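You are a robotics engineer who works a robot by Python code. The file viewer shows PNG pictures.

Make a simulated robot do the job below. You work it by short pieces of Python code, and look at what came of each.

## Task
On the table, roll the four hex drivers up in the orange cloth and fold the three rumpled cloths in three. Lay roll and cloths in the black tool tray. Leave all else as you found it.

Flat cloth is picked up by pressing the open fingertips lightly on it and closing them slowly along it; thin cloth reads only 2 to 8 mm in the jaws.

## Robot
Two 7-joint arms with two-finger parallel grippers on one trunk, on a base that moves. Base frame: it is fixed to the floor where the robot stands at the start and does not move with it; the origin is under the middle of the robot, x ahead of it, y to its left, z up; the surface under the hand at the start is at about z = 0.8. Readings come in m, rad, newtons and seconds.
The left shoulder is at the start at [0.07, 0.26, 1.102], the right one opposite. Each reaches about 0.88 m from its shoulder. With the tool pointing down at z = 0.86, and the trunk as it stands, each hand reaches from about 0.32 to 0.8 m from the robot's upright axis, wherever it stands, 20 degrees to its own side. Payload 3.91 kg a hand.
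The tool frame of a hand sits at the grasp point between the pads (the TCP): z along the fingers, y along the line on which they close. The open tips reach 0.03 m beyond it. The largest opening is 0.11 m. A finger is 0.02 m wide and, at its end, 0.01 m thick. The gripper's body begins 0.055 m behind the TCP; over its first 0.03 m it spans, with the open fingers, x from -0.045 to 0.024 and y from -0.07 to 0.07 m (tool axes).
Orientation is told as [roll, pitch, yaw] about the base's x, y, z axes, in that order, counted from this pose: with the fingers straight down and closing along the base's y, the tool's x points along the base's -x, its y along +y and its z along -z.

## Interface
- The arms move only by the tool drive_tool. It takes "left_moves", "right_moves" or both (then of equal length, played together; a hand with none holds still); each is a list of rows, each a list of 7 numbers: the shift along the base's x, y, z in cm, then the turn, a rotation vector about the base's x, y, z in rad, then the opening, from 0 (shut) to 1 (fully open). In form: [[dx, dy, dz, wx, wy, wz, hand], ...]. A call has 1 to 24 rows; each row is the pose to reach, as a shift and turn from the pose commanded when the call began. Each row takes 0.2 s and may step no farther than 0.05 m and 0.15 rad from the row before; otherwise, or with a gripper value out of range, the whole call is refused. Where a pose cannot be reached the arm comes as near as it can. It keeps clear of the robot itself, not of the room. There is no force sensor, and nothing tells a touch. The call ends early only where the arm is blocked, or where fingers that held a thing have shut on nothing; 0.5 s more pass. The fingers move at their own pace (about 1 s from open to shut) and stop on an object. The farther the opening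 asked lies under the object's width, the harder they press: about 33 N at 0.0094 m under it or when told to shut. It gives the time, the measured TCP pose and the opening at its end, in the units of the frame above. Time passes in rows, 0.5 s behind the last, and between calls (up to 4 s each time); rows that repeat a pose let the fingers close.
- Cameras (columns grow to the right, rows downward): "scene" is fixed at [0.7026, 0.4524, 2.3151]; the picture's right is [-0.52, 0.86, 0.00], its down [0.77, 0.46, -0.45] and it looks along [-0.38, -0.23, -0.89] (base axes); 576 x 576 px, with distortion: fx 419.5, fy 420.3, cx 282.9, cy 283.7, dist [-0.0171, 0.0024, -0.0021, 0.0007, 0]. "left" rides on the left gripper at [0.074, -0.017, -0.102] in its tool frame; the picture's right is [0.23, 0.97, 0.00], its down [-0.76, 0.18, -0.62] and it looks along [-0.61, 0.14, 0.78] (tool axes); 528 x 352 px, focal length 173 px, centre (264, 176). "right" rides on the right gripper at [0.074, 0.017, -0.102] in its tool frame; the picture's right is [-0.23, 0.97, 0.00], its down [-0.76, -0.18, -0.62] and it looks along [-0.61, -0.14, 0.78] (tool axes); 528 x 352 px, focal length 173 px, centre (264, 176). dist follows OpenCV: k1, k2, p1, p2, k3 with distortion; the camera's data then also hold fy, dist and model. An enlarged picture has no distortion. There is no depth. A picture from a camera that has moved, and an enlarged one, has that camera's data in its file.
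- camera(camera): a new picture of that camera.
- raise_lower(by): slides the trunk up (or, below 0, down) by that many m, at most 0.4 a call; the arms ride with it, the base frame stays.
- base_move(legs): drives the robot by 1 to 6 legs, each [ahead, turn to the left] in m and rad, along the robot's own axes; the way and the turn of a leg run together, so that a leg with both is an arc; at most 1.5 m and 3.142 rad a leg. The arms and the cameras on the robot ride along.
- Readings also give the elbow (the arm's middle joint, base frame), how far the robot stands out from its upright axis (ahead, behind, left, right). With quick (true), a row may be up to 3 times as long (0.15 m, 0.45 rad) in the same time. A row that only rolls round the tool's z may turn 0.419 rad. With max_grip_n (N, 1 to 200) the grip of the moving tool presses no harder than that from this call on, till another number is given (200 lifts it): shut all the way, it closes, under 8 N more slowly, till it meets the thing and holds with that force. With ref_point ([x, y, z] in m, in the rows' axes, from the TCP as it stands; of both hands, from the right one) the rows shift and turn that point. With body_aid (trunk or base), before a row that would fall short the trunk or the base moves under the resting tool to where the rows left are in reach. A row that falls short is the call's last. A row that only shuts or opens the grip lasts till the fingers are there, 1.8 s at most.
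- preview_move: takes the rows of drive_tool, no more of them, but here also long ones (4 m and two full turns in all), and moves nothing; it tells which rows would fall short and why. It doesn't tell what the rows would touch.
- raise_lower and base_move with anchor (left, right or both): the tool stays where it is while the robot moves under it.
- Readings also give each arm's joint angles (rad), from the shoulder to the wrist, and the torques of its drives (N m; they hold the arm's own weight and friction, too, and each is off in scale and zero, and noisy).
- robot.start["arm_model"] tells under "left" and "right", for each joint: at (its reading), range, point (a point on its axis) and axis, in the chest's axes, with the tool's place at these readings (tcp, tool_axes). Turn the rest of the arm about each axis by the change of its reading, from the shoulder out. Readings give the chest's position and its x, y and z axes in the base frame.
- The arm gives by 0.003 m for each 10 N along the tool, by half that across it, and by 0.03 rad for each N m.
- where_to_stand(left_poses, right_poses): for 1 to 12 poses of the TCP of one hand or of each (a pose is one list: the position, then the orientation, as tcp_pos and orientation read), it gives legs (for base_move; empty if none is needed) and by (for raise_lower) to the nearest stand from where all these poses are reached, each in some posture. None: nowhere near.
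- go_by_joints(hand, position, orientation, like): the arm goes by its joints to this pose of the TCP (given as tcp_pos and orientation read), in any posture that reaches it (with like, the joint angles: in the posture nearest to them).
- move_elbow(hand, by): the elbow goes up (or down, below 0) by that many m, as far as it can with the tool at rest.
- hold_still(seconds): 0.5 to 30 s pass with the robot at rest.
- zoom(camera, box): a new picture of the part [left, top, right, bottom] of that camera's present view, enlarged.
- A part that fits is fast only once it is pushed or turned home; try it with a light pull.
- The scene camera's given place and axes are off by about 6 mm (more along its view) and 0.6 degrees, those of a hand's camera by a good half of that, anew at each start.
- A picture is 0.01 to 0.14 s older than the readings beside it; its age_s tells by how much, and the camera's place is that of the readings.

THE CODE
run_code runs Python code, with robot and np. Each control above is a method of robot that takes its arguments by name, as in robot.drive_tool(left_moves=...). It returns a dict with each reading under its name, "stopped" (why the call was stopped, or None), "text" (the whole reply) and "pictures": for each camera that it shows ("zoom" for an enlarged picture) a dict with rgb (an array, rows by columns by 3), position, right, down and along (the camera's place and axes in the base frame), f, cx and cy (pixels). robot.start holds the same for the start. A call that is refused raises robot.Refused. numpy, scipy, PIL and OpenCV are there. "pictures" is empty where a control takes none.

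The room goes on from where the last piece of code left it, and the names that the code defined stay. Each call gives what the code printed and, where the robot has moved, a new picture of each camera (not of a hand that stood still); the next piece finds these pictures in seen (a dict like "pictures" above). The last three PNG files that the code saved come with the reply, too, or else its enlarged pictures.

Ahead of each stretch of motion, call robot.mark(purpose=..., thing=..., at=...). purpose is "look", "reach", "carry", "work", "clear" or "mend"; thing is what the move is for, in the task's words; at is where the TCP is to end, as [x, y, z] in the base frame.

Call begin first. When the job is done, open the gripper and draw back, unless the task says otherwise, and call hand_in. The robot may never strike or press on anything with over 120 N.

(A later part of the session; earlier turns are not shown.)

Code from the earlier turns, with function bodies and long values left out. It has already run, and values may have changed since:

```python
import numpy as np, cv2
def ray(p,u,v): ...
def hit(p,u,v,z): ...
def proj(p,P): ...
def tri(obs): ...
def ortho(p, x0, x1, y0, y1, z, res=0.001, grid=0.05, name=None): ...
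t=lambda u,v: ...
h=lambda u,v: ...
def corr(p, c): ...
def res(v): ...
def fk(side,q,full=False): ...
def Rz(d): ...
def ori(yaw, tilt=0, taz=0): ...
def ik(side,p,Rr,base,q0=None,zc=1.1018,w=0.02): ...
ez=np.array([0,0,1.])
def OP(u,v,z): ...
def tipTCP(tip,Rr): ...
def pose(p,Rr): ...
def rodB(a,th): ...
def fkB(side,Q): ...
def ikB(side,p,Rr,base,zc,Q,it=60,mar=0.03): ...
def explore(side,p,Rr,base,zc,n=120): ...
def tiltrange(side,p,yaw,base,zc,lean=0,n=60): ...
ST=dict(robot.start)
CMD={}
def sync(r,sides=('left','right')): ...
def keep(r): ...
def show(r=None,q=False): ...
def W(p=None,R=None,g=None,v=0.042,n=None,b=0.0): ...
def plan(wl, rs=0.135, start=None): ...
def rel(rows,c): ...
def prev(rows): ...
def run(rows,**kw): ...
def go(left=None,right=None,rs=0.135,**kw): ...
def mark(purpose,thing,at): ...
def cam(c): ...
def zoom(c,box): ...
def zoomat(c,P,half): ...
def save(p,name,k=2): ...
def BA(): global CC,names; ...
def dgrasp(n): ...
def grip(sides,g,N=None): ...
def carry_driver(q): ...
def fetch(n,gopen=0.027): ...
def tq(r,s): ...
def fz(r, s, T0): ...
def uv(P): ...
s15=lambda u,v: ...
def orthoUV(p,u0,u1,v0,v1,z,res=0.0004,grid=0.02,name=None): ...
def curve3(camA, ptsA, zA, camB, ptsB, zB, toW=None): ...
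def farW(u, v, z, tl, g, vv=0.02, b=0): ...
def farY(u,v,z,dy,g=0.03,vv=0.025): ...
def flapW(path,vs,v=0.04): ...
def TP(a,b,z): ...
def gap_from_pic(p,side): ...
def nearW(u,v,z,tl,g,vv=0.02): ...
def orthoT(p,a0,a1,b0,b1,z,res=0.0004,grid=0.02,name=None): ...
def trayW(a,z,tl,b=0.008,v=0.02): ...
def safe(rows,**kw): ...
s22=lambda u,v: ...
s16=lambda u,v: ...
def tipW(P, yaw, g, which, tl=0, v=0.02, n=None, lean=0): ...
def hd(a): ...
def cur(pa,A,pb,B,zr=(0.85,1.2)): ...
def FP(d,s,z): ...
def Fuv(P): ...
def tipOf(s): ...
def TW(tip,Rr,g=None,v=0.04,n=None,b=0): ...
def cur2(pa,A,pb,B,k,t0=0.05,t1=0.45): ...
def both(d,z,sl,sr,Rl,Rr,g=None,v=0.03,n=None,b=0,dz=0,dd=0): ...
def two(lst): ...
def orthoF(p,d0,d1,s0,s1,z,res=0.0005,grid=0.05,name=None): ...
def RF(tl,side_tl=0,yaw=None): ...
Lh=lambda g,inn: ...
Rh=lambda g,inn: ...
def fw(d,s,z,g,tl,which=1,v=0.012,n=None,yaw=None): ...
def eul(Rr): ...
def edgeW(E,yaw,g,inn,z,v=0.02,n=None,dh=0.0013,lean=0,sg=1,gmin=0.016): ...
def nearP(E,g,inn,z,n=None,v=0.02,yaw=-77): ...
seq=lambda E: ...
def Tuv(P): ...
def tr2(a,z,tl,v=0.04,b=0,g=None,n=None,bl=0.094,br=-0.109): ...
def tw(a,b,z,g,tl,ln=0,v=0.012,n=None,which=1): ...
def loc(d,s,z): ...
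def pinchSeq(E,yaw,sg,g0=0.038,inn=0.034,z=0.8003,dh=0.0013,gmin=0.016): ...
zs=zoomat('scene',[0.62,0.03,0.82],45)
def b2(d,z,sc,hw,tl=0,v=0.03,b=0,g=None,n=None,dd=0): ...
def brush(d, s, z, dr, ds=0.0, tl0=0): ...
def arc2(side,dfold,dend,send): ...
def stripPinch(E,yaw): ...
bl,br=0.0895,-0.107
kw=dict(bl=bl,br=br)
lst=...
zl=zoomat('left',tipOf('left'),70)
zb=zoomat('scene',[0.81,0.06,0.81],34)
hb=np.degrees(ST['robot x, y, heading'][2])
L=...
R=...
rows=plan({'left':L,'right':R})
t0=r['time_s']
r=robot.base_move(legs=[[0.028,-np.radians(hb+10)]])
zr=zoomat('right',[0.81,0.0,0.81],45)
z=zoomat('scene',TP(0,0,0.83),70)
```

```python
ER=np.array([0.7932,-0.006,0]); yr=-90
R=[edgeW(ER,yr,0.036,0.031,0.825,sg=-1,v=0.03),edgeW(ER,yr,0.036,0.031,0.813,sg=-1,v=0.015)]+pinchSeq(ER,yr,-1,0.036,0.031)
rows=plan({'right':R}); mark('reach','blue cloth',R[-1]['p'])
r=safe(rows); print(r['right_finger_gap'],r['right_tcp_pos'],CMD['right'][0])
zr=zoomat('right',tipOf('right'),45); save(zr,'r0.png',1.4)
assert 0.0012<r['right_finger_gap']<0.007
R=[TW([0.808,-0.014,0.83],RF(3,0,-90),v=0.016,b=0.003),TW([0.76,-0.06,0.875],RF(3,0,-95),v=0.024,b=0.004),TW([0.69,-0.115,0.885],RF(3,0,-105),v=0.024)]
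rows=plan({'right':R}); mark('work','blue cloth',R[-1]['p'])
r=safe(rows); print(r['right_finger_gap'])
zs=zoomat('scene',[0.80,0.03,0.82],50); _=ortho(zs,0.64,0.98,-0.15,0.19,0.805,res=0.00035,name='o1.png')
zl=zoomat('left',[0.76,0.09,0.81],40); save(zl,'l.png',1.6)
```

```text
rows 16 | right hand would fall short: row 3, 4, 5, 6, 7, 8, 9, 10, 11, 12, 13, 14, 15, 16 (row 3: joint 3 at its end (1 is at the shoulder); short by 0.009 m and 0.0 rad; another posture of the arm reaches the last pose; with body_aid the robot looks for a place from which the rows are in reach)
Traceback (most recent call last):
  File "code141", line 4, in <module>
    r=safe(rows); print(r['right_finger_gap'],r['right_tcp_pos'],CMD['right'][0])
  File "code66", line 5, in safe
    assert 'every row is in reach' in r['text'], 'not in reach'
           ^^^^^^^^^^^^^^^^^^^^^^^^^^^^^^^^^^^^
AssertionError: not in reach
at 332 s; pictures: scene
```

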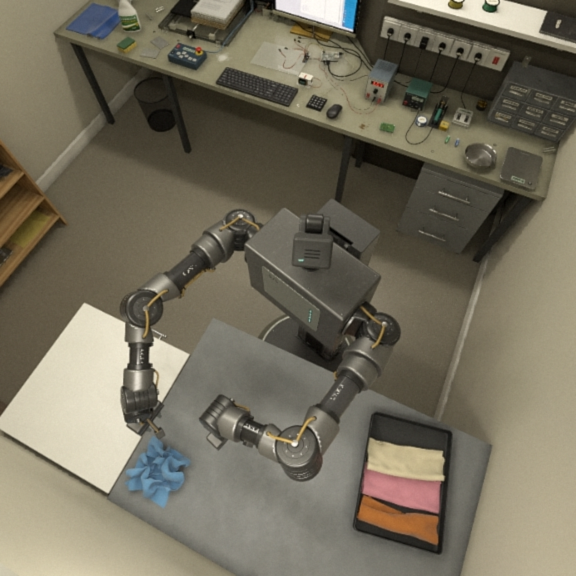

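```python
print(ST['right_joint angles'],ST['right_elbow'],ST['left_joint angles'],ST['left_elbow'])
base=(0.1333,0.2359,-10.4)
for zc_ in (1.223,1.18,1.15):
    for P in ([0.806,-0.006,0.80],[0.82,-0.006,0.80]):
        Rr=RF(3,0,-90); Q,err,el=ikB('right',tipTCP(P,Rr),Rr,base,zc_,np.array([ST['right_joint angles']])); print(zc_,P,np.round(Q[0],2),np.round(err,4),np.round(el,2), explore('right',tipTCP(P,Rr),Rr,base,zc_,100).get('B'))
```

```text
[1.744, 0.072, -2.231, 1.084, -1.011, 0.389, -2.224] [0.525, -0.106, 1.27] [1.745, 0.168, -1.936, 1.662, -1.218, 0.11, 1.489] [0.624, 0.442, 1.278]
1.223 [0.806, -0.006, 0.8] [ 1.43 -0.2  -2.54  0.35 -0.89  0.73 -2.39] [0.0073] [[ 0.53 -0.01  1.15]] (np.float64(0.29), [1.1, -0.11, -0.18, 0.38, -0.7, -1.39, 2.27], [0.51, -0.05, 1.08])
1.223 [0.82, -0.006, 0.8] [ 1.37 -0.25 -2.54  0.17 -0.95  0.81 -2.48] [0.0226] [[0.52 0.01 1.13]] (np.float64(0.23), [1.15, -0.15, -0.16, 0.27, -0.4, -1.35, 1.99], [0.51, -0.04, 1.1])
1.18 [0.806, -0.006, 0.8] [ 1.51 -0.21 -2.54  0.39 -0.95  0.79 -2.41] [0.0011] [[ 0.53 -0.01  1.13]] (np.float64(0.29), [1.14, -0.11, -0.11, 0.43, -0.9, -1.5, 2.43], [0.51, -0.05, 1.05])
1.18 [0.82, -0.006, 0.8] [ 1.52 -0.2  -2.54  0.39 -0.92  0.77 -2.38] [0.0108] [[ 0.53 -0.01  1.13]] (np.float64(0.28), [1.2, -0.12, -0.15, 0.31, -0.7, -1.43, 2.25], [0.52, -0.05, 1.07])
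1.15 [0.806, -0.006, 0.8] [ 1.6  -0.18 -2.5   0.49 -0.97  0.77 -2.39] [0.] [[ 0.53 -0.02  1.13]] (np.float64(0.3), [1.24, -0.1, -0.12, 0.34, -1.06, -1.47, 2.59], [0.52, -0.06, 1.06])
1.15 [0.82, -0.006, 0.8] [ 1.57 -0.2  -2.54  0.4  -0.96  0.81 -2.41] [0.0078] [[ 0.53 -0.01  1.12]] (np.float64(0.28), [1.23, -0.12, -0.1, 0.34, -0.82, -1.5, 2.36], [0.52, -0.05, 1.05])
at 332 s; pictures: none, as the robot has not moved
```

```python
mark('reach','blue cloth',[0.82,-0.006,0.83])
r=robot.base_move(legs=[[0.0,0.14]],anchor='right'); keep(r); sync(r); print(r['stopped'],r['robot x, y, heading'],tipOf('right'))
R=[edgeW(ER,yr,0.036,0.031,0.825,sg=-1,v=0.03),edgeW(ER,yr,0.036,0.031,0.813,sg=-1,v=0.015)]+pinchSeq(ER,yr,-1,0.036,0.031)
rows=plan({'right':R})
r=safe(rows); print(r['right_finger_gap'],r['right_tcp_pos'],CMD['right'][0])
zr=zoomat('right',tipOf('right'),45); save(zr,'r0.png',1.4)
assert 0.0012<r['right_finger_gap']<0.007
R=[TW([0.808,-0.014,0.83],RF(3,0,-90),v=0.016,b=0.003),TW([0.76,-0.06,0.875],RF(3,0,-95),v=0.024,b=0.004),TW([0.69,-0.115,0.885],RF(3,0,-105),v=0.024)]
rows=plan({'right':R}); mark('work','blue cloth',R[-1]['p'])
r=safe(rows); print(r['right_finger_gap'])
zs=zoomat('scene',[0.80,0.03,0.82],50); _=ortho(zs,0.64,0.98,-0.15,0.19,0.805,res=0.00035,name='o1.png')
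zl=zoomat('left',[0.76,0.09,0.81],40); save(zl,'l.png',1.6)
```

```text
None [0.1354, 0.2334, -0.046] [ 0.7558 -0.0186  0.8896]
rows 16 | every row is in reach
0.0028 [0.8148, -0.0055, 0.8314] [ 0.8148 -0.006   0.8302]
rows 10 | every row is in reach
0.0028
at 342 s; pictures: scene, right, left, r0.png, o1.png, l.png
```

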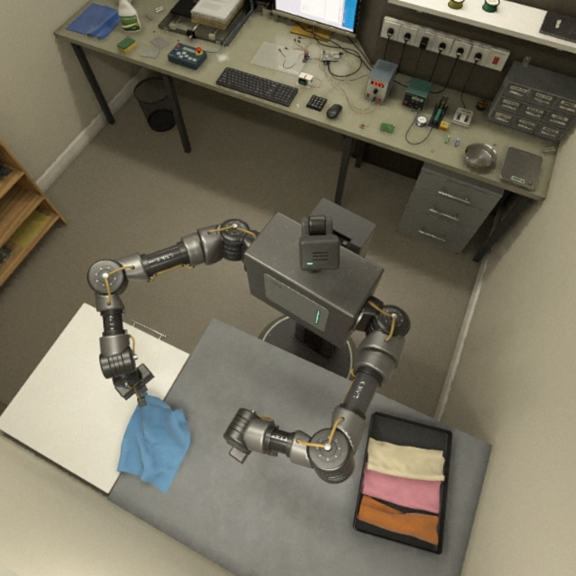

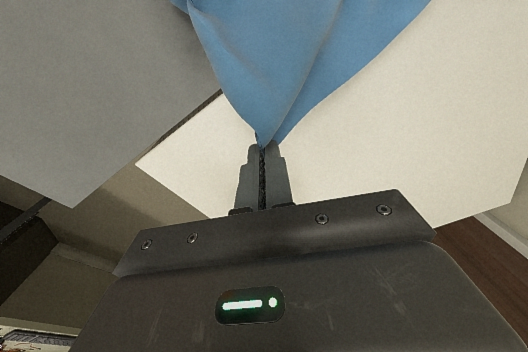

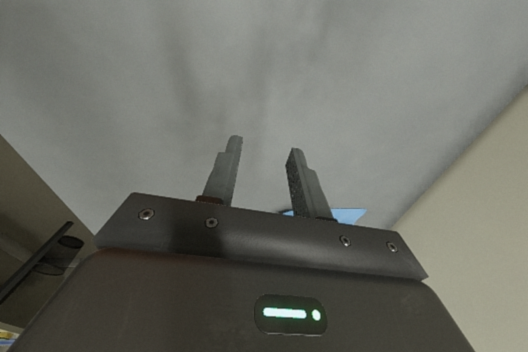

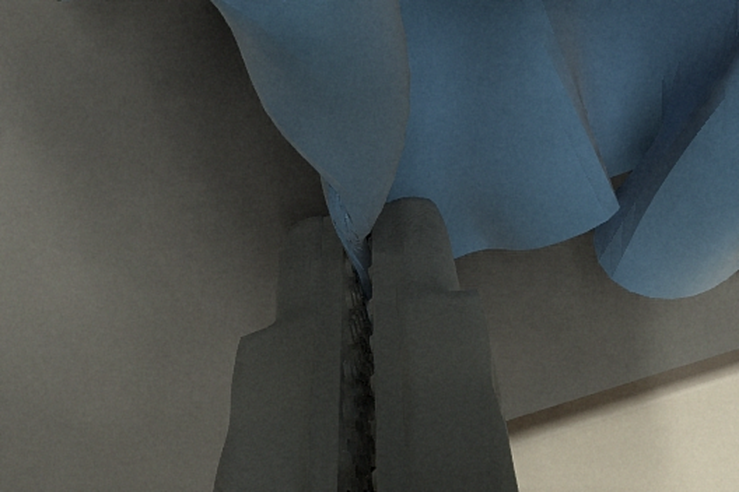

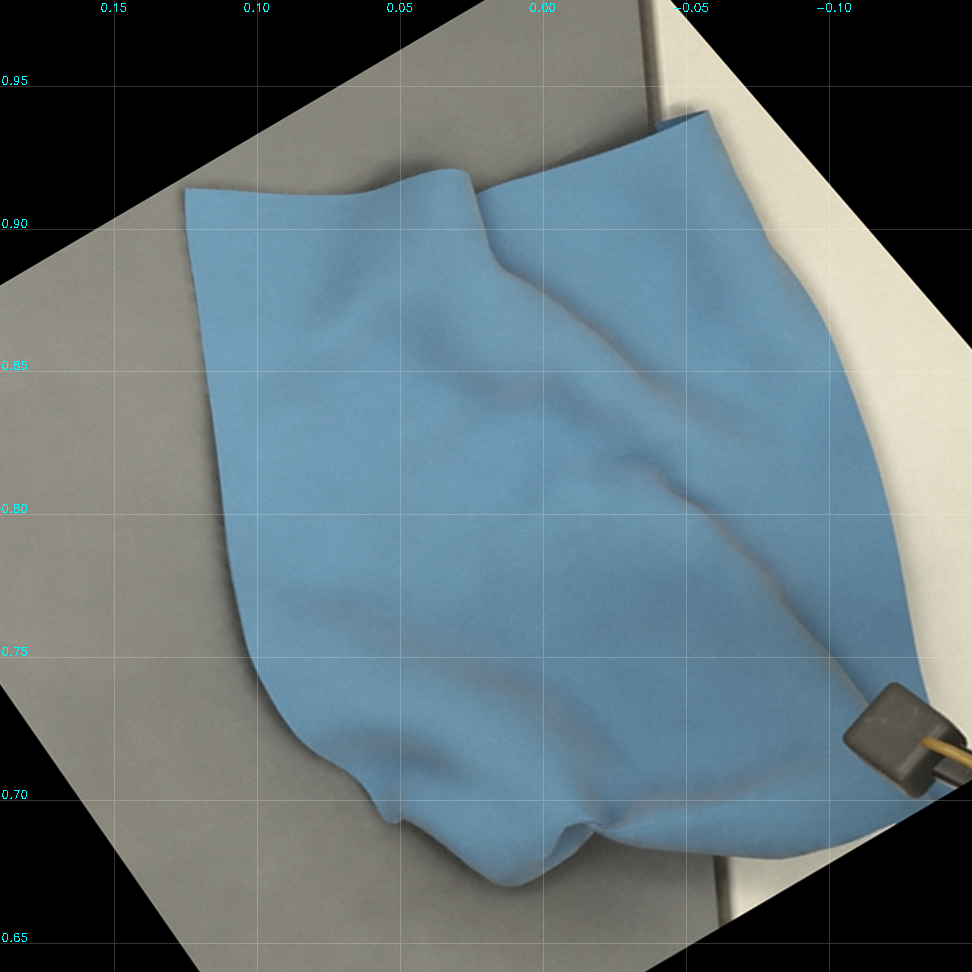

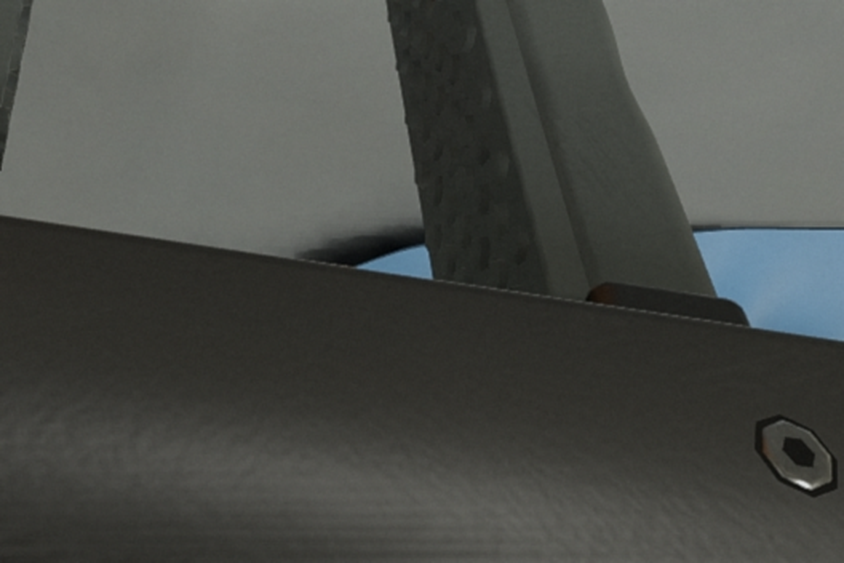

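```python
R=[TW([0.68,-0.085,0.96],RF(3,0,-100),v=0.035,b=0.006),TW([0.655,-0.01,1.05],RF(2,0,-95),v=0.035,b=0.006),TW([0.62,0.07,1.075],RF(2,0,-92),v=0.03)]
rows=plan({'right':R}); mark('work','blue cloth',R[-1]['p'])
r=safe(rows); print(r['right_finger_gap'])
zs=zoomat('scene',[0.68,0.07,0.9],65); save(zs,'z.png',1.6)
pl=cam('left'); save(pl,'l.png',2); pr=cam('right'); save(pr,'r.png',2)
```

```text
rows 11 | every row is in reach
0.0028
at 347 s; pictures: scene, right, z.png, l.png, r.png
```

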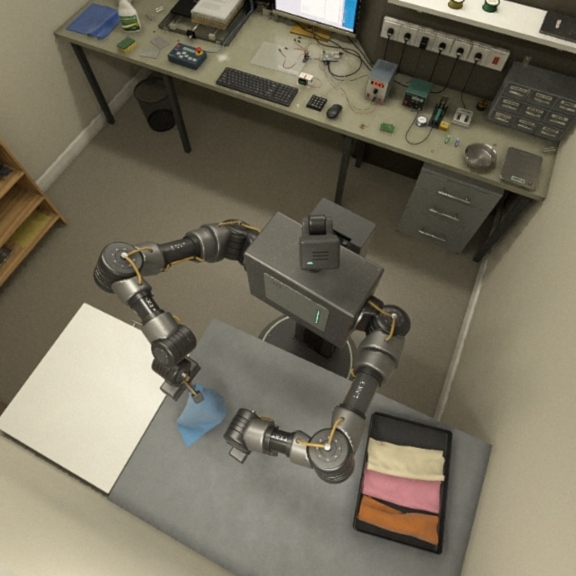

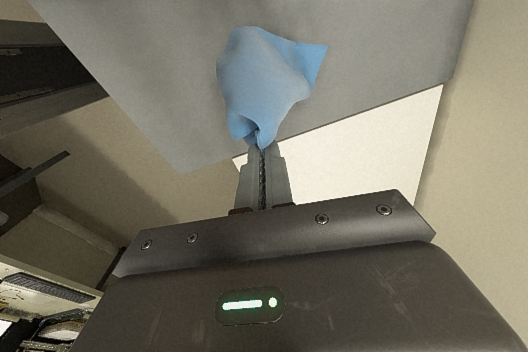

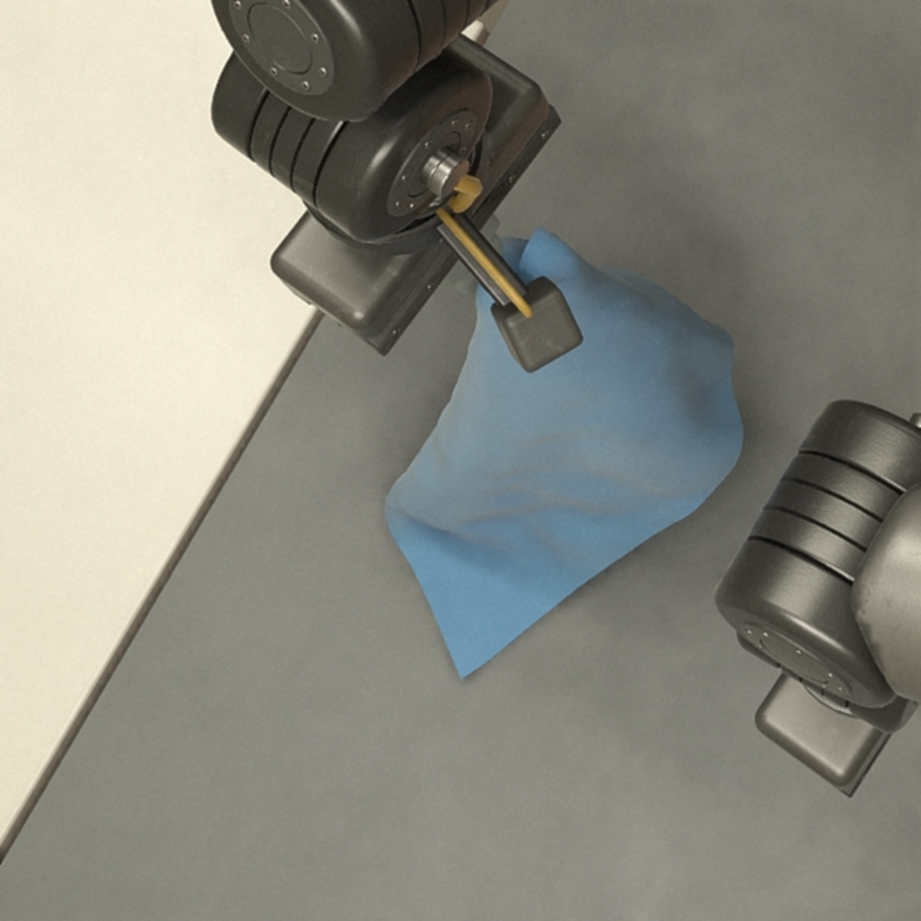

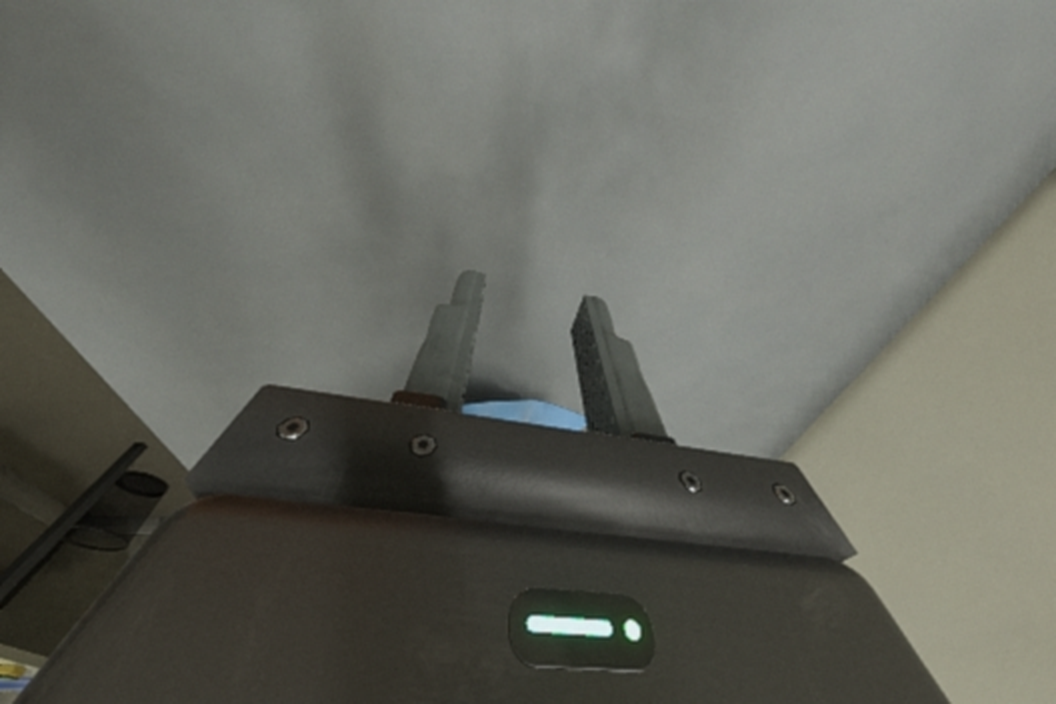

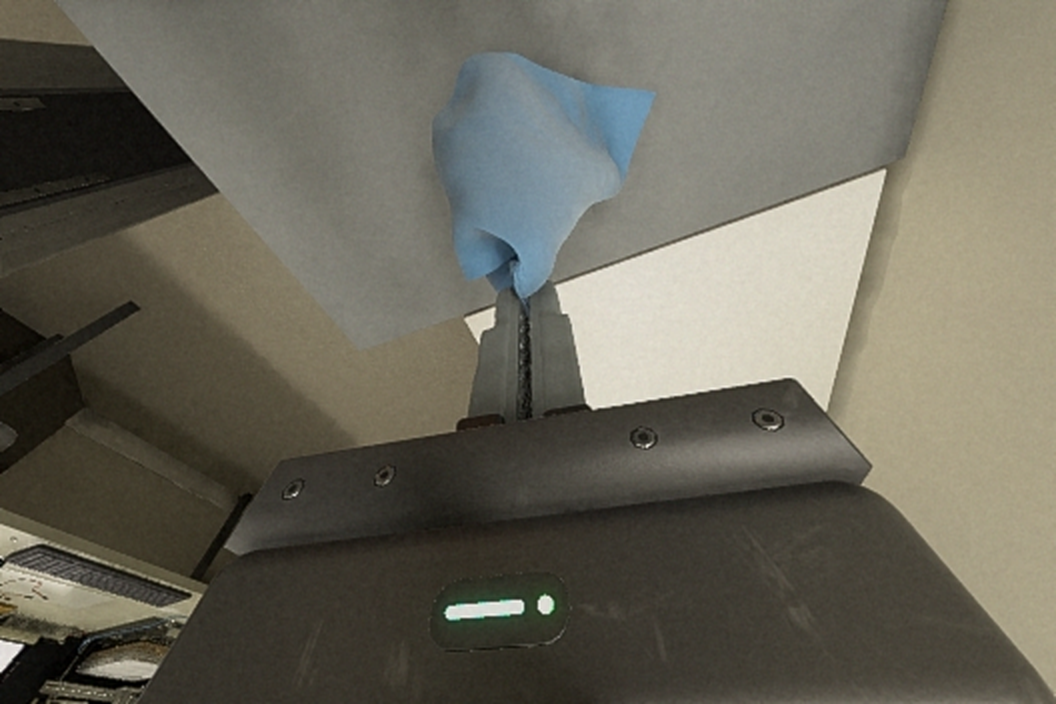

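```python
R=[TW([0.565,0.14,1.072],RF(2,0,-85),v=0.028,b=0.004),TW([0.572,0.14,1.03],RF(2,0,-80),v=0.018,b=0.004),TW([0.66,0.105,0.945],RF(2,0,-68),v=0.025,b=0.004),TW([0.745,0.03,0.875],RF(2,0,-58),v=0.025)]
L=[TW([0.60,0.36,0.92],RF(2,0,-85),0.038,v=0.04),TW([0.56,0.37,0.92],RF(2,0,-80),0.038),TW([0.52,0.36,0.92],RF(2,0,-70),0.038),TW([0.51,0.30,0.91],RF(2,0,-60),0.038)]
rows=plan({'left':L,'right':R}); mark('work','blue cloth',R[-1]['p'])
r=safe(rows); print(r['right_finger_gap'])
zs=zoomat('scene',[0.66,0.13,0.82],55); _=ortho(zs,0.48,0.84,-0.05,0.31,0.805,res=0.00038,name='o1.png')
pl=cam('left'); save(pl,'l.png',2); pr=cam('right'); save(pr,'r.png',2)
```

```text
rows 19 | every row is in reach
0.0026
at 352 s; pictures: scene, right, left, o1.png, l.png, r.png
```

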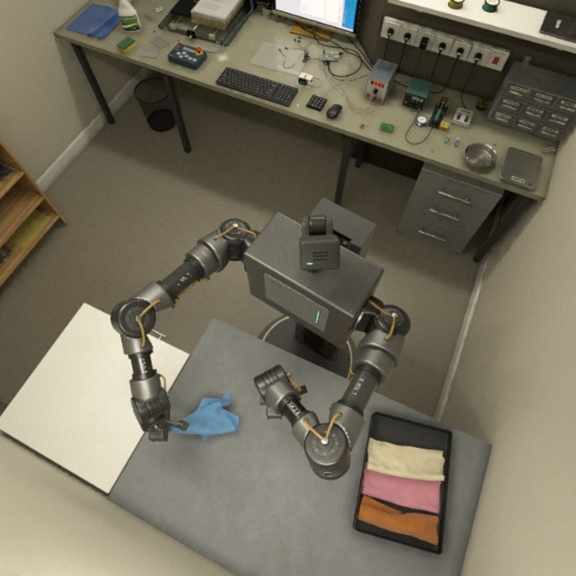

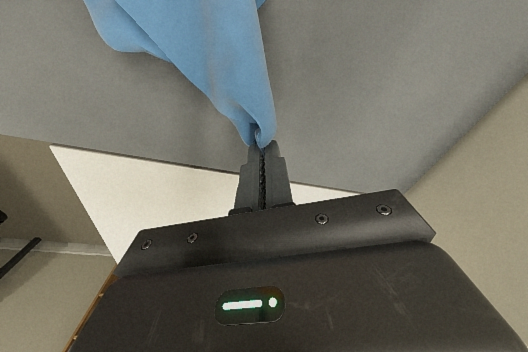

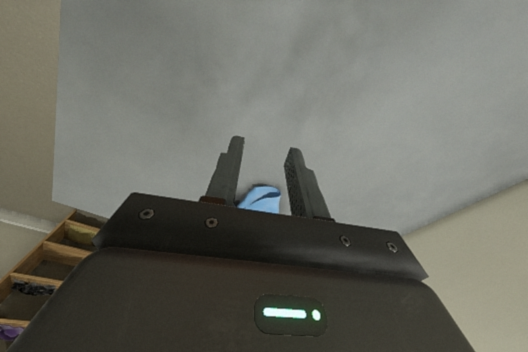

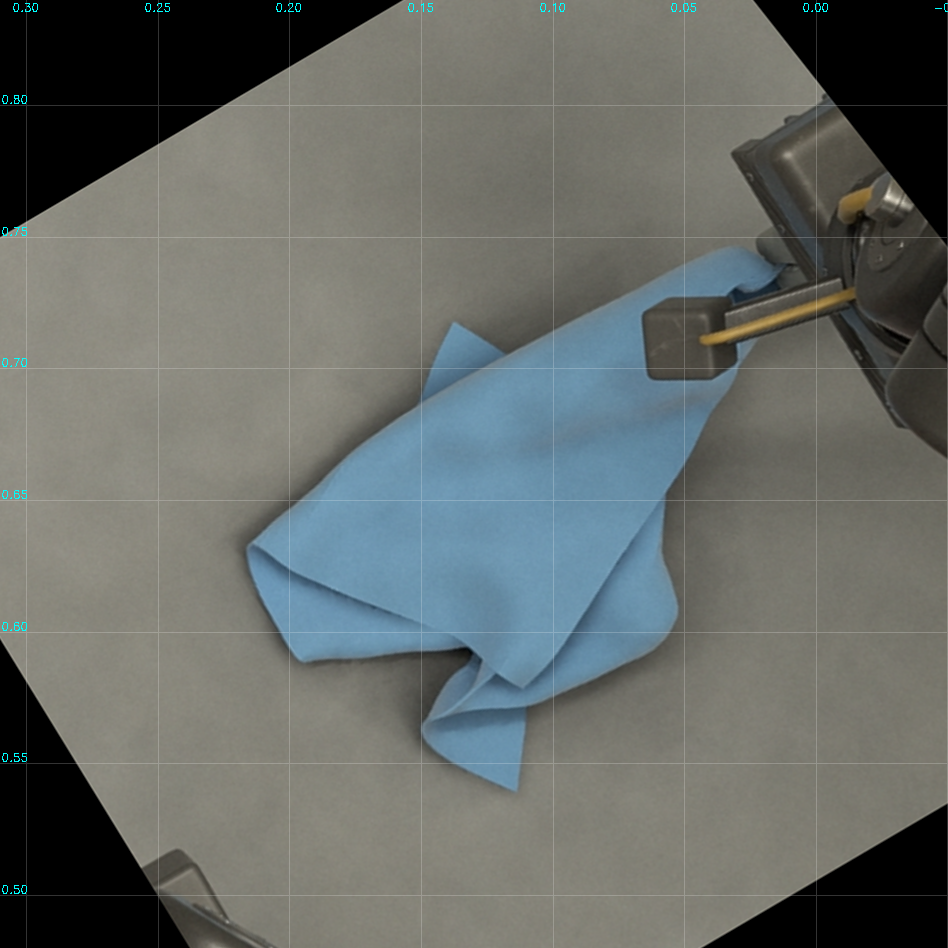

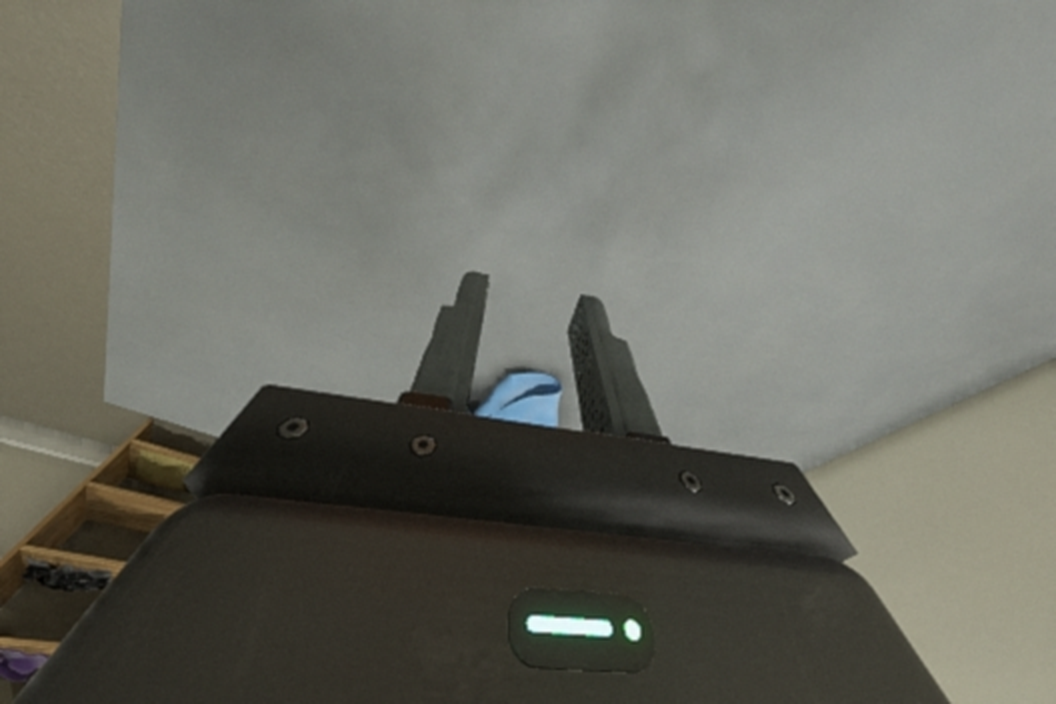

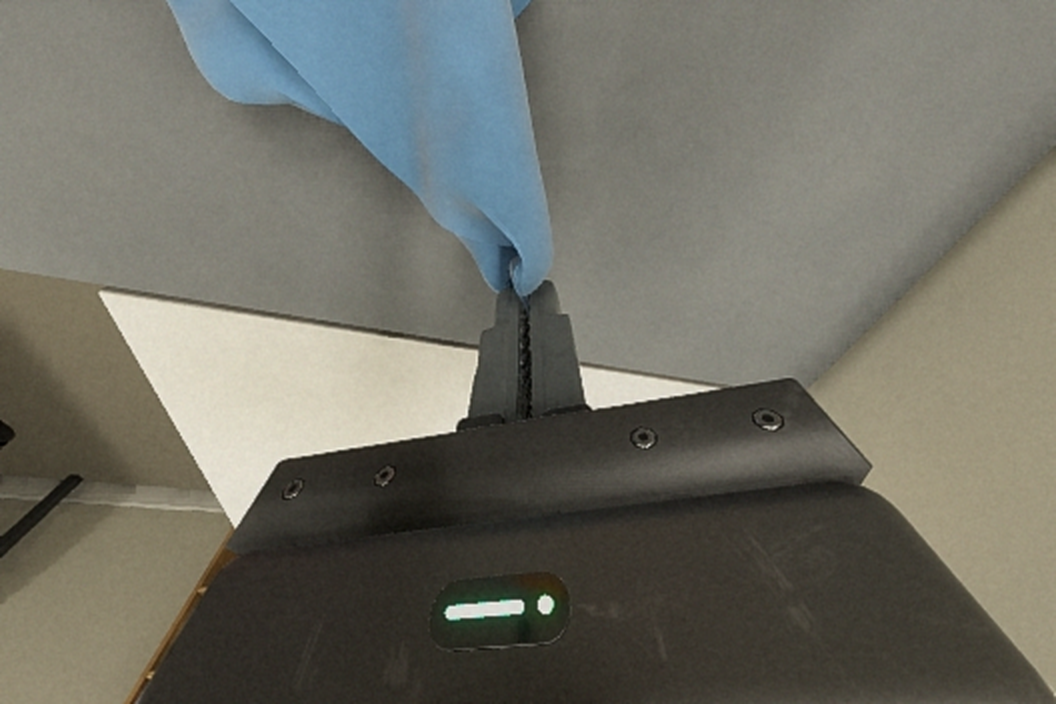

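```python
L=[TW([0.57,0.135,0.865],RF(2,0,-55),0.04,v=0.04)]
rows=plan({'left':L}); mark('reach','blue cloth',L[-1]['p']); r=safe(rows)
zl=zoomat('left',[0.59,0.115,0.81],45); save(zl,'l.png',2)
zr=zoomat('right',[0.61,0.08,0.81],50); save(zr,'r.png',2)
uv,_=proj(zs,np.array([0.579,0.111,0.805])); print(uv)
```

```text
rows 5 | every row is in reach
[340.2108 172.7098]
at 354 s; pictures: scene, left, l.png, r.png
```

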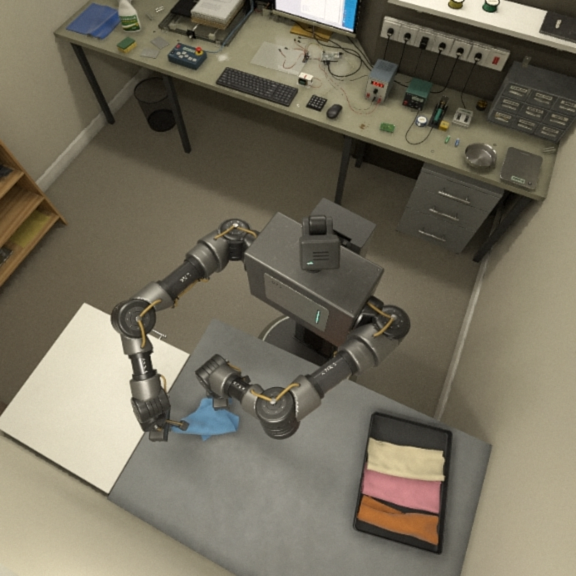

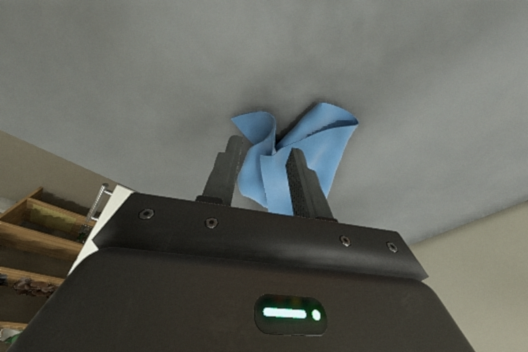

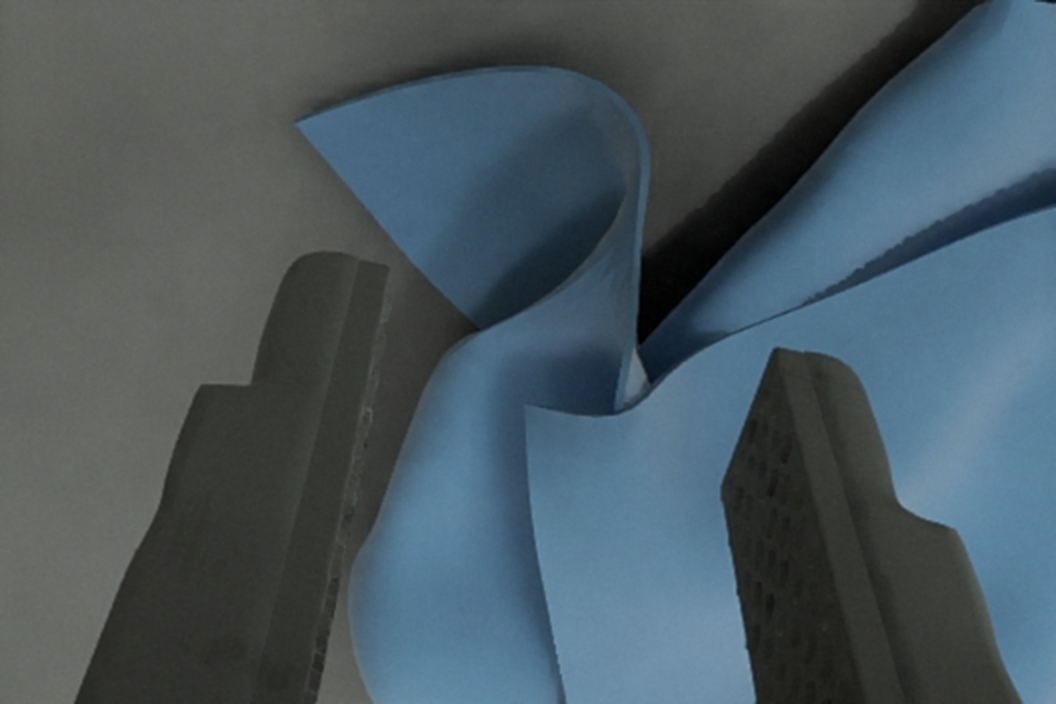

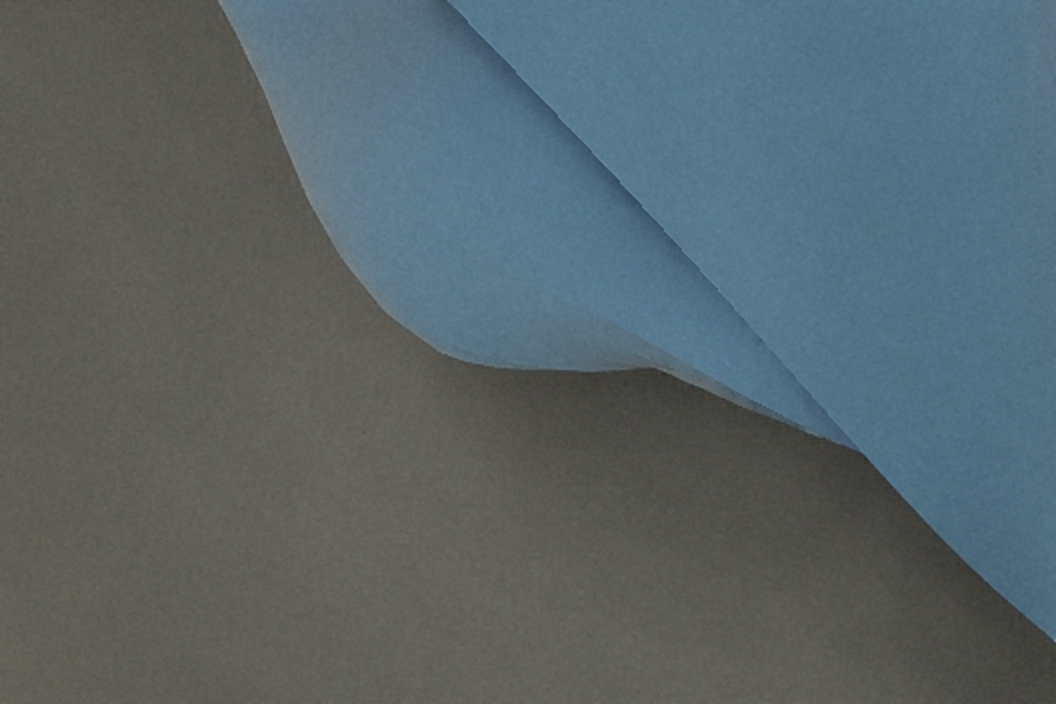

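```python
X,e=tri([(zl,526/2,405/2),(zs,340.2,172.7)]); print('corner',X,e)
X2,e=tri([(zl,296/2,123/2),(zs,*proj(zs,np.array([0.5392,0.1137,0.805]))[0])]); print('low corner',X2,e)
def curve(picA,ptsA,picB,polyB,zs_=np.arange(0.80,0.90,0.0005)):
    # for each pixel in A find the height at which it projects on the polyline in B
    out=[]; polyB=np.array(polyB,float); seg=np.concatenate([np.linspace(a,b,60) for a,b in zip(polyB[:-1],polyB[1:])])
    for u,v in ptsA:
        P=np.array([hit(picA,u,v,z) for z in zs_]); uv,_=proj(picB,P); d=np.linalg.norm(uv[:,None]-seg[None],axis=2).min(1); i=d.argmin(); out.append((np.round(P[i],4),round(d[i],2)))
    return out
toS=lambda pts:[proj(zs,np.array([0.84-v*0.00038,0.31-u*0.00038,0.805]))[0] for u,v in pts]
left_edge=toS([(523,688),(497,668),(470,643),(420,621),(350,594),(290,570),(252,542)])
near_edge=toS([(523,688),(550,660),(590,600),(630,540),(665,494),(710,415)])
for o in curve(zl,np.array([(570,414),(610,415),(645,392),(690,355),(760,325),(850,292)])/2,zs,left_edge): print('L',o)
for o in curve(zl,np.array([(527,460),(535,540),(550,630),(564,700)])/2,zs,near_edge): print('N',o)
for o in curve(zr,np.array([(450,2),(560,120),(700,270),(860,450)])/2,zs,near_edge): print('Nr',o)
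```

```text
corner [0.582  0.1194 0.8387] [0.0007667148130925619, 0.0007667148130927]
low corner [0.5403 0.1161 0.8124] [0.000701855581499052, 0.0007018555814990141]
L (array([0.5856, 0.1249, 0.842 ]), np.float64(0.15))
L (array([0.5887, 0.129 , 0.843 ]), np.float64(0.03))
L (array([0.5926, 0.1324, 0.8365]), np.float64(0.18))
L (array([0.5978, 0.1375, 0.826 ]), np.float64(0.18))
L (array([0.602 , 0.1471, 0.8235]), np.float64(0.22))
L (array([0.6073, 0.1593, 0.822 ]), np.float64(0.14))
N (array([0.585 , 0.1176, 0.846 ]), np.float64(0.18))
N (array([0.5924, 0.1122, 0.8515]), np.float64(0.07))
N (array([0.6065, 0.1022, 0.85  ]), np.float64(0.05))
N (array([0.6178, 0.0948, 0.8505]), np.float64(0.08))
Nr (array([0.6193, 0.0906, 0.8395]), np.float64(0.11))
Nr (array([0.6282, 0.0848, 0.8395]), np.float64(0.16))
Nr (array([0.6398, 0.0763, 0.8375]), np.float64(0.14))
Nr (array([0.6553, 0.0639, 0.8345]), np.float64(0.03))
at 354 s; pictures: none, as the robot has not moved
```

```python
ys=-105
def sc(P,g,tl=52,v=0.02,n=None,yaw=None): return tipW(P,ys if yaw is None else yaw,g,-1,tl,v,n)
L=[sc([0.562,0.123,0.858],0.036,30,v=0.03,yaw=-85),sc([0.571,0.122,0.85],0.034)]
rows=plan({'left':L}); mark('reach','blue cloth',L[-1]['p']); r=safe(rows); print(r['left_joint angles'],r['left_elbow'])
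zl=zoomat('left',[0.585,0.118,0.838],55); save(zl,'l.png',2)
```

```text
rows 10 | left hand would fall short: row 6, 7, 8, 9, 10 (row 6: joint 2, 5 at its end (1 is at the shoulder); short by 0.002 m and 0.052 rad; another posture of the arm reaches the last pose; with body_aid the robot looks for a place from which the rows are in reach)
Traceback (most recent call last):
  File "code148", line 4, in <module>
    rows=plan({'left':L}); mark('reach','blue cloth',L[-1]['p']); r=safe(rows); print(r['left_joint angles'],r['left_elbow'])
                                                                    ~~~~^^^^^^
  File "code66", line 5, in safe
    assert 'every row is in reach' in r['text'], 'not in reach'
           ^^^^^^^^^^^^^^^^^^^^^^^^^^^^^^^^^^^^
AssertionError: not in reach
at 354 s; pictures: scene
```

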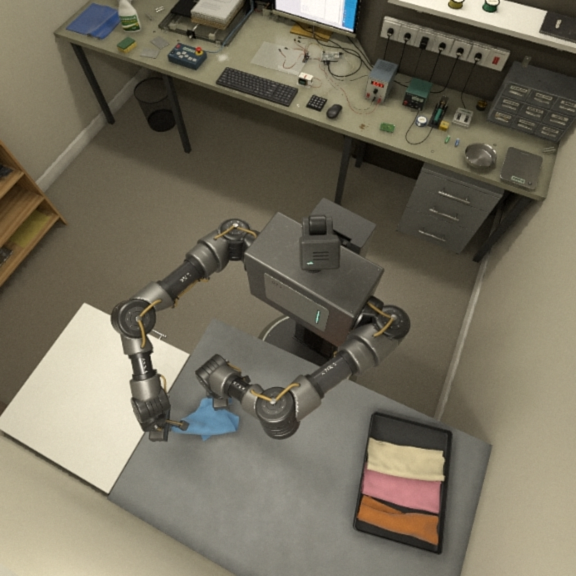

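```python
C=np.array([0.582,0.1194,0.8387])
for ys in (-115,-125,-135):
  for tl in (45,55):
    c=hd(ys+90); sv=hd(ys+180); P=C+0.007*sv
    L=[sc(P-0.016*c+0.02*ez,0.036,25,v=0.03,yaw=-95),sc(P-0.01*c+0.012*ez,0.034,tl),sc(P-0.008*c-0.018*ez,0.034,tl),sc(P+0.02*c-0.02*ez,0.034,tl),sc(P+0.02*c-0.012*ez,0.0,tl)]
    print(ys,tl,end=' '); _=prev(plan({'left':L}))
```

```text
-115 45 rows 15 | every row is in reach
-115 55 rows 16 | left hand would fall short: row 11, 12 (row 11: joint 2, 5 at its end (1 is at the shoulder); short by 0.004 m and 0.122 rad; another posture of the arm reaches the last pose; with body_aid the robot looks for a place from which the rows are in reach)
-125 45 rows 16 | every row is in reach
-125 55 rows 17 | every row is in reach
-135 45 rows 17 | every row is in reach
-135 55 rows 18 | every row is in reach
at 354 s; pictures: scene
```

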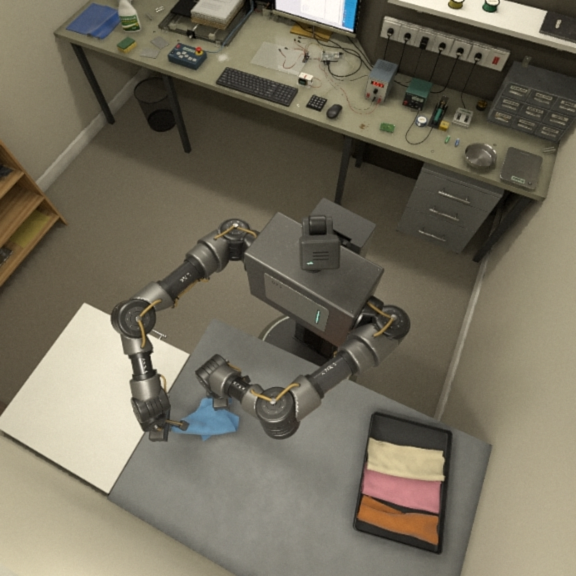

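```python
ys=-122; c=hd(ys+90); sv=hd(ys+180); P=C+0.006*sv
L=[sc(P-0.016*c+0.022*ez,0.036,25,v=0.03,yaw=-92),sc(P-0.008*c+0.016*ez,0.034,50),sc(P-0.006*c-0.018*ez,0.034,50,v=0.012)]
rows=plan({'left':L}); mark('reach','blue cloth',L[-1]['p']); r=safe(rows); print(r['left_joint angles'],r['left_elbow'])
zl=zoomat('left',[0.585,0.118,0.835],55); save(zl,'l.png',2)
```

```text
rows 15 | every row is in reach
[1.443, -0.183, -2.14, 1.911, -1.044, -1.168, 1.513] [0.573, 0.38, 1.16]
at 357 s; pictures: scene, left, l.png
```

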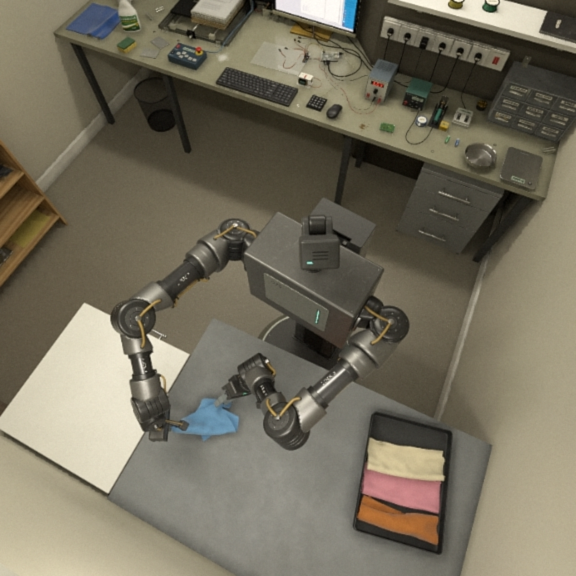

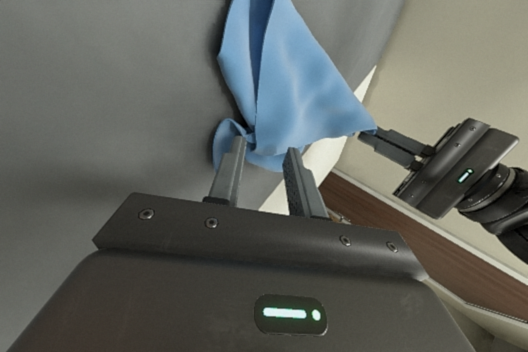

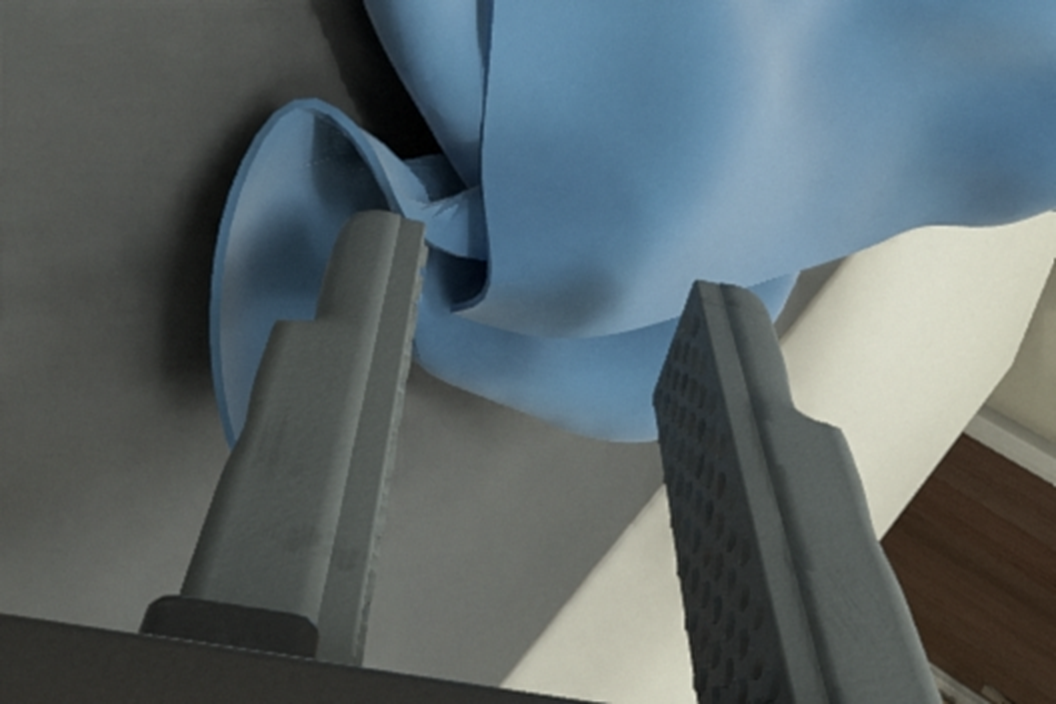

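```python
L=[sc(P+0.002*c-0.023*ez,0.034,52,v=0.008),sc(P+0.019*c-0.024*ez,0.034,54,v=0.009)]
rows=plan({'left':L}); r=safe(rows)
zl=zoomat('left',tipOf('left'),55); save(zl,'l.png',2)
zs2=zoomat('scene',[0.6,0.11,0.83],25); save(zs2,'z.png',1.4)
```

```text
rows 4 | every row is in reach
at 359 s; pictures: scene, left, l.png, z.png
```

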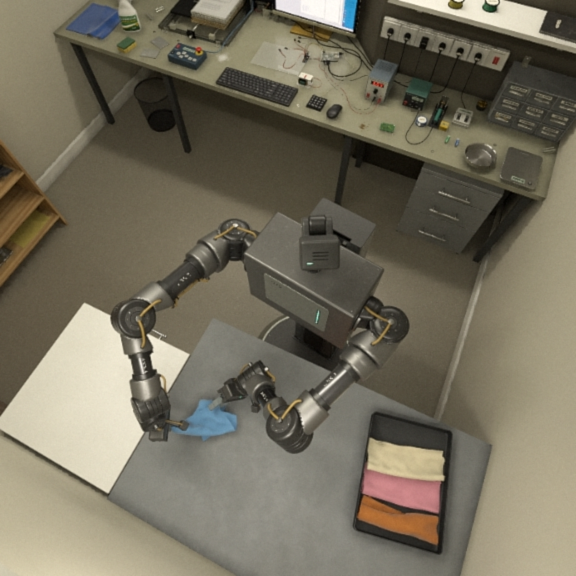

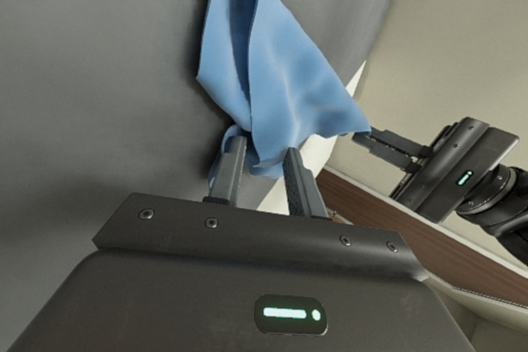

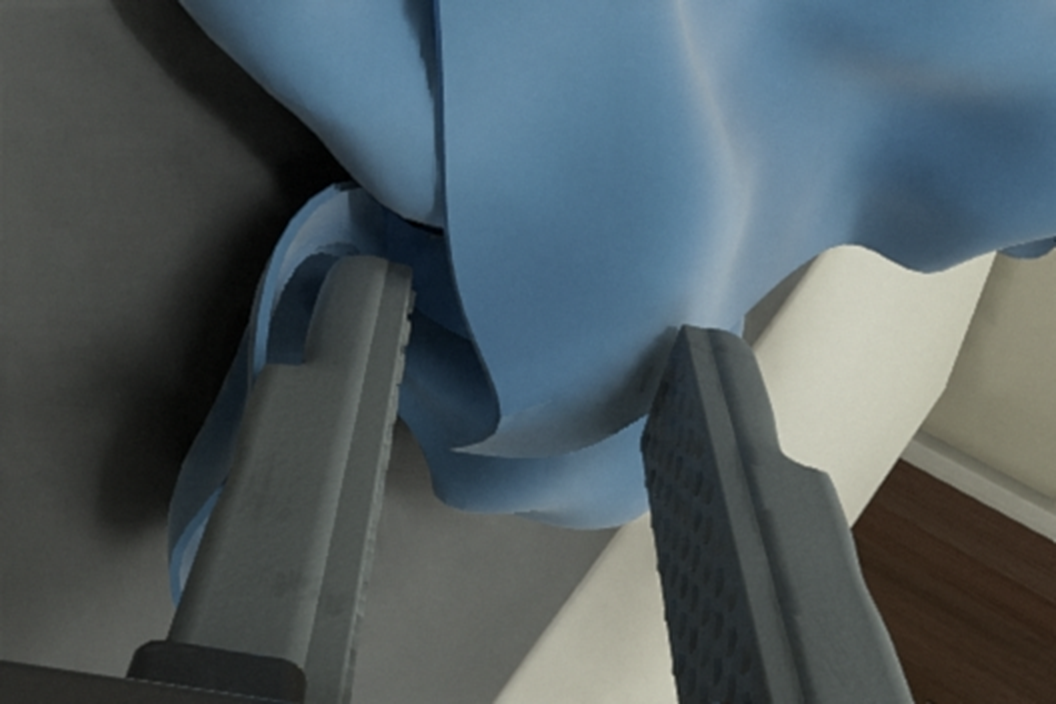

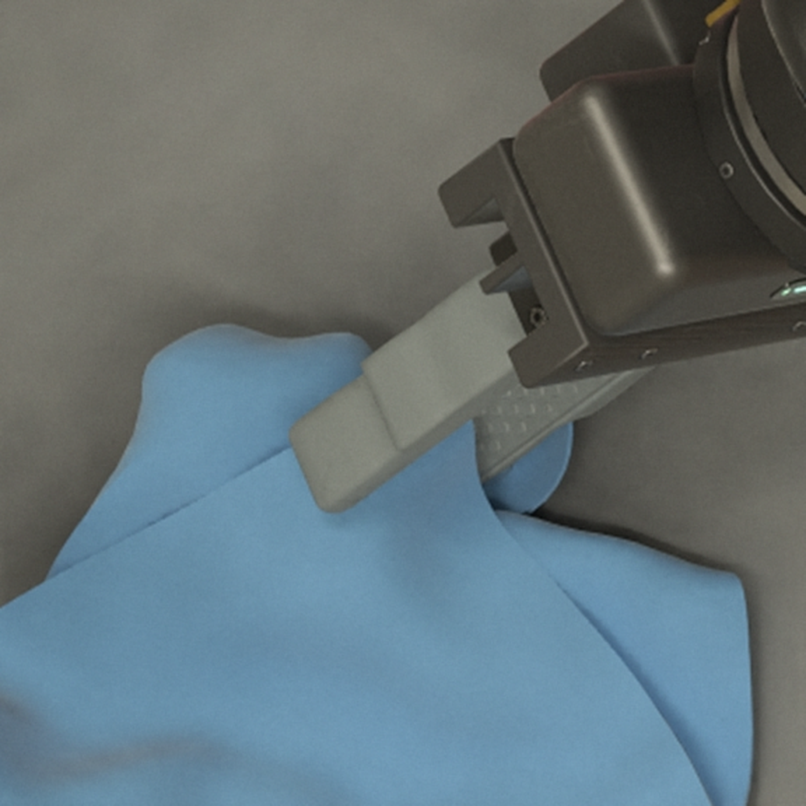

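```python
Rc=CMD['left'][1]; cy=Rc.apply([0,1,0]); fz_=Rc.apply([0,0,-1]); Pl=tipOf('left')-0.017*cy
L=[sc(Pl+0.003*fz_+0.004*cy,0.02,54,n=2),sc(Pl+0.004*fz_+0.010*cy,0.0,54,n=2),sc(Pl+0.004*fz_+0.010*cy,0.0,54,n=2)]
r=safe(plan({'left':L})); print(r['left_finger_gap'])
zl=zoomat('left',tipOf('left'),55); save(zl,'l0.png',1.4)
assert r['left_finger_gap']>0.001
T0=tipOf('left'); print(T0,tipOf('right'),np.linalg.norm(T0-tipOf('right')))
L=[TW(T0+[0,0.003,0.06],RF(45,0,-122),v=0.018)]
mark('work','blue cloth',L[-1]['p']); r=safe(plan({'left':L})); print(r['left_finger_gap'])
zl=zoomat('left',tipOf('left'),90); save(zl,'l.png',2); zs2=zoomat('scene',[0.65,0.09,0.86],45); save(zs2,'z.png',1.4)
```

```text
rows 6 | every row is in reach
0.0092
[0.609  0.1096 0.8204] [0.745 0.03  0.875] 0.16673828708953556
rows 4 | every row is in reach
0.0082
at 362 s; pictures: scene, left, l0.png, l.png, z.png
```

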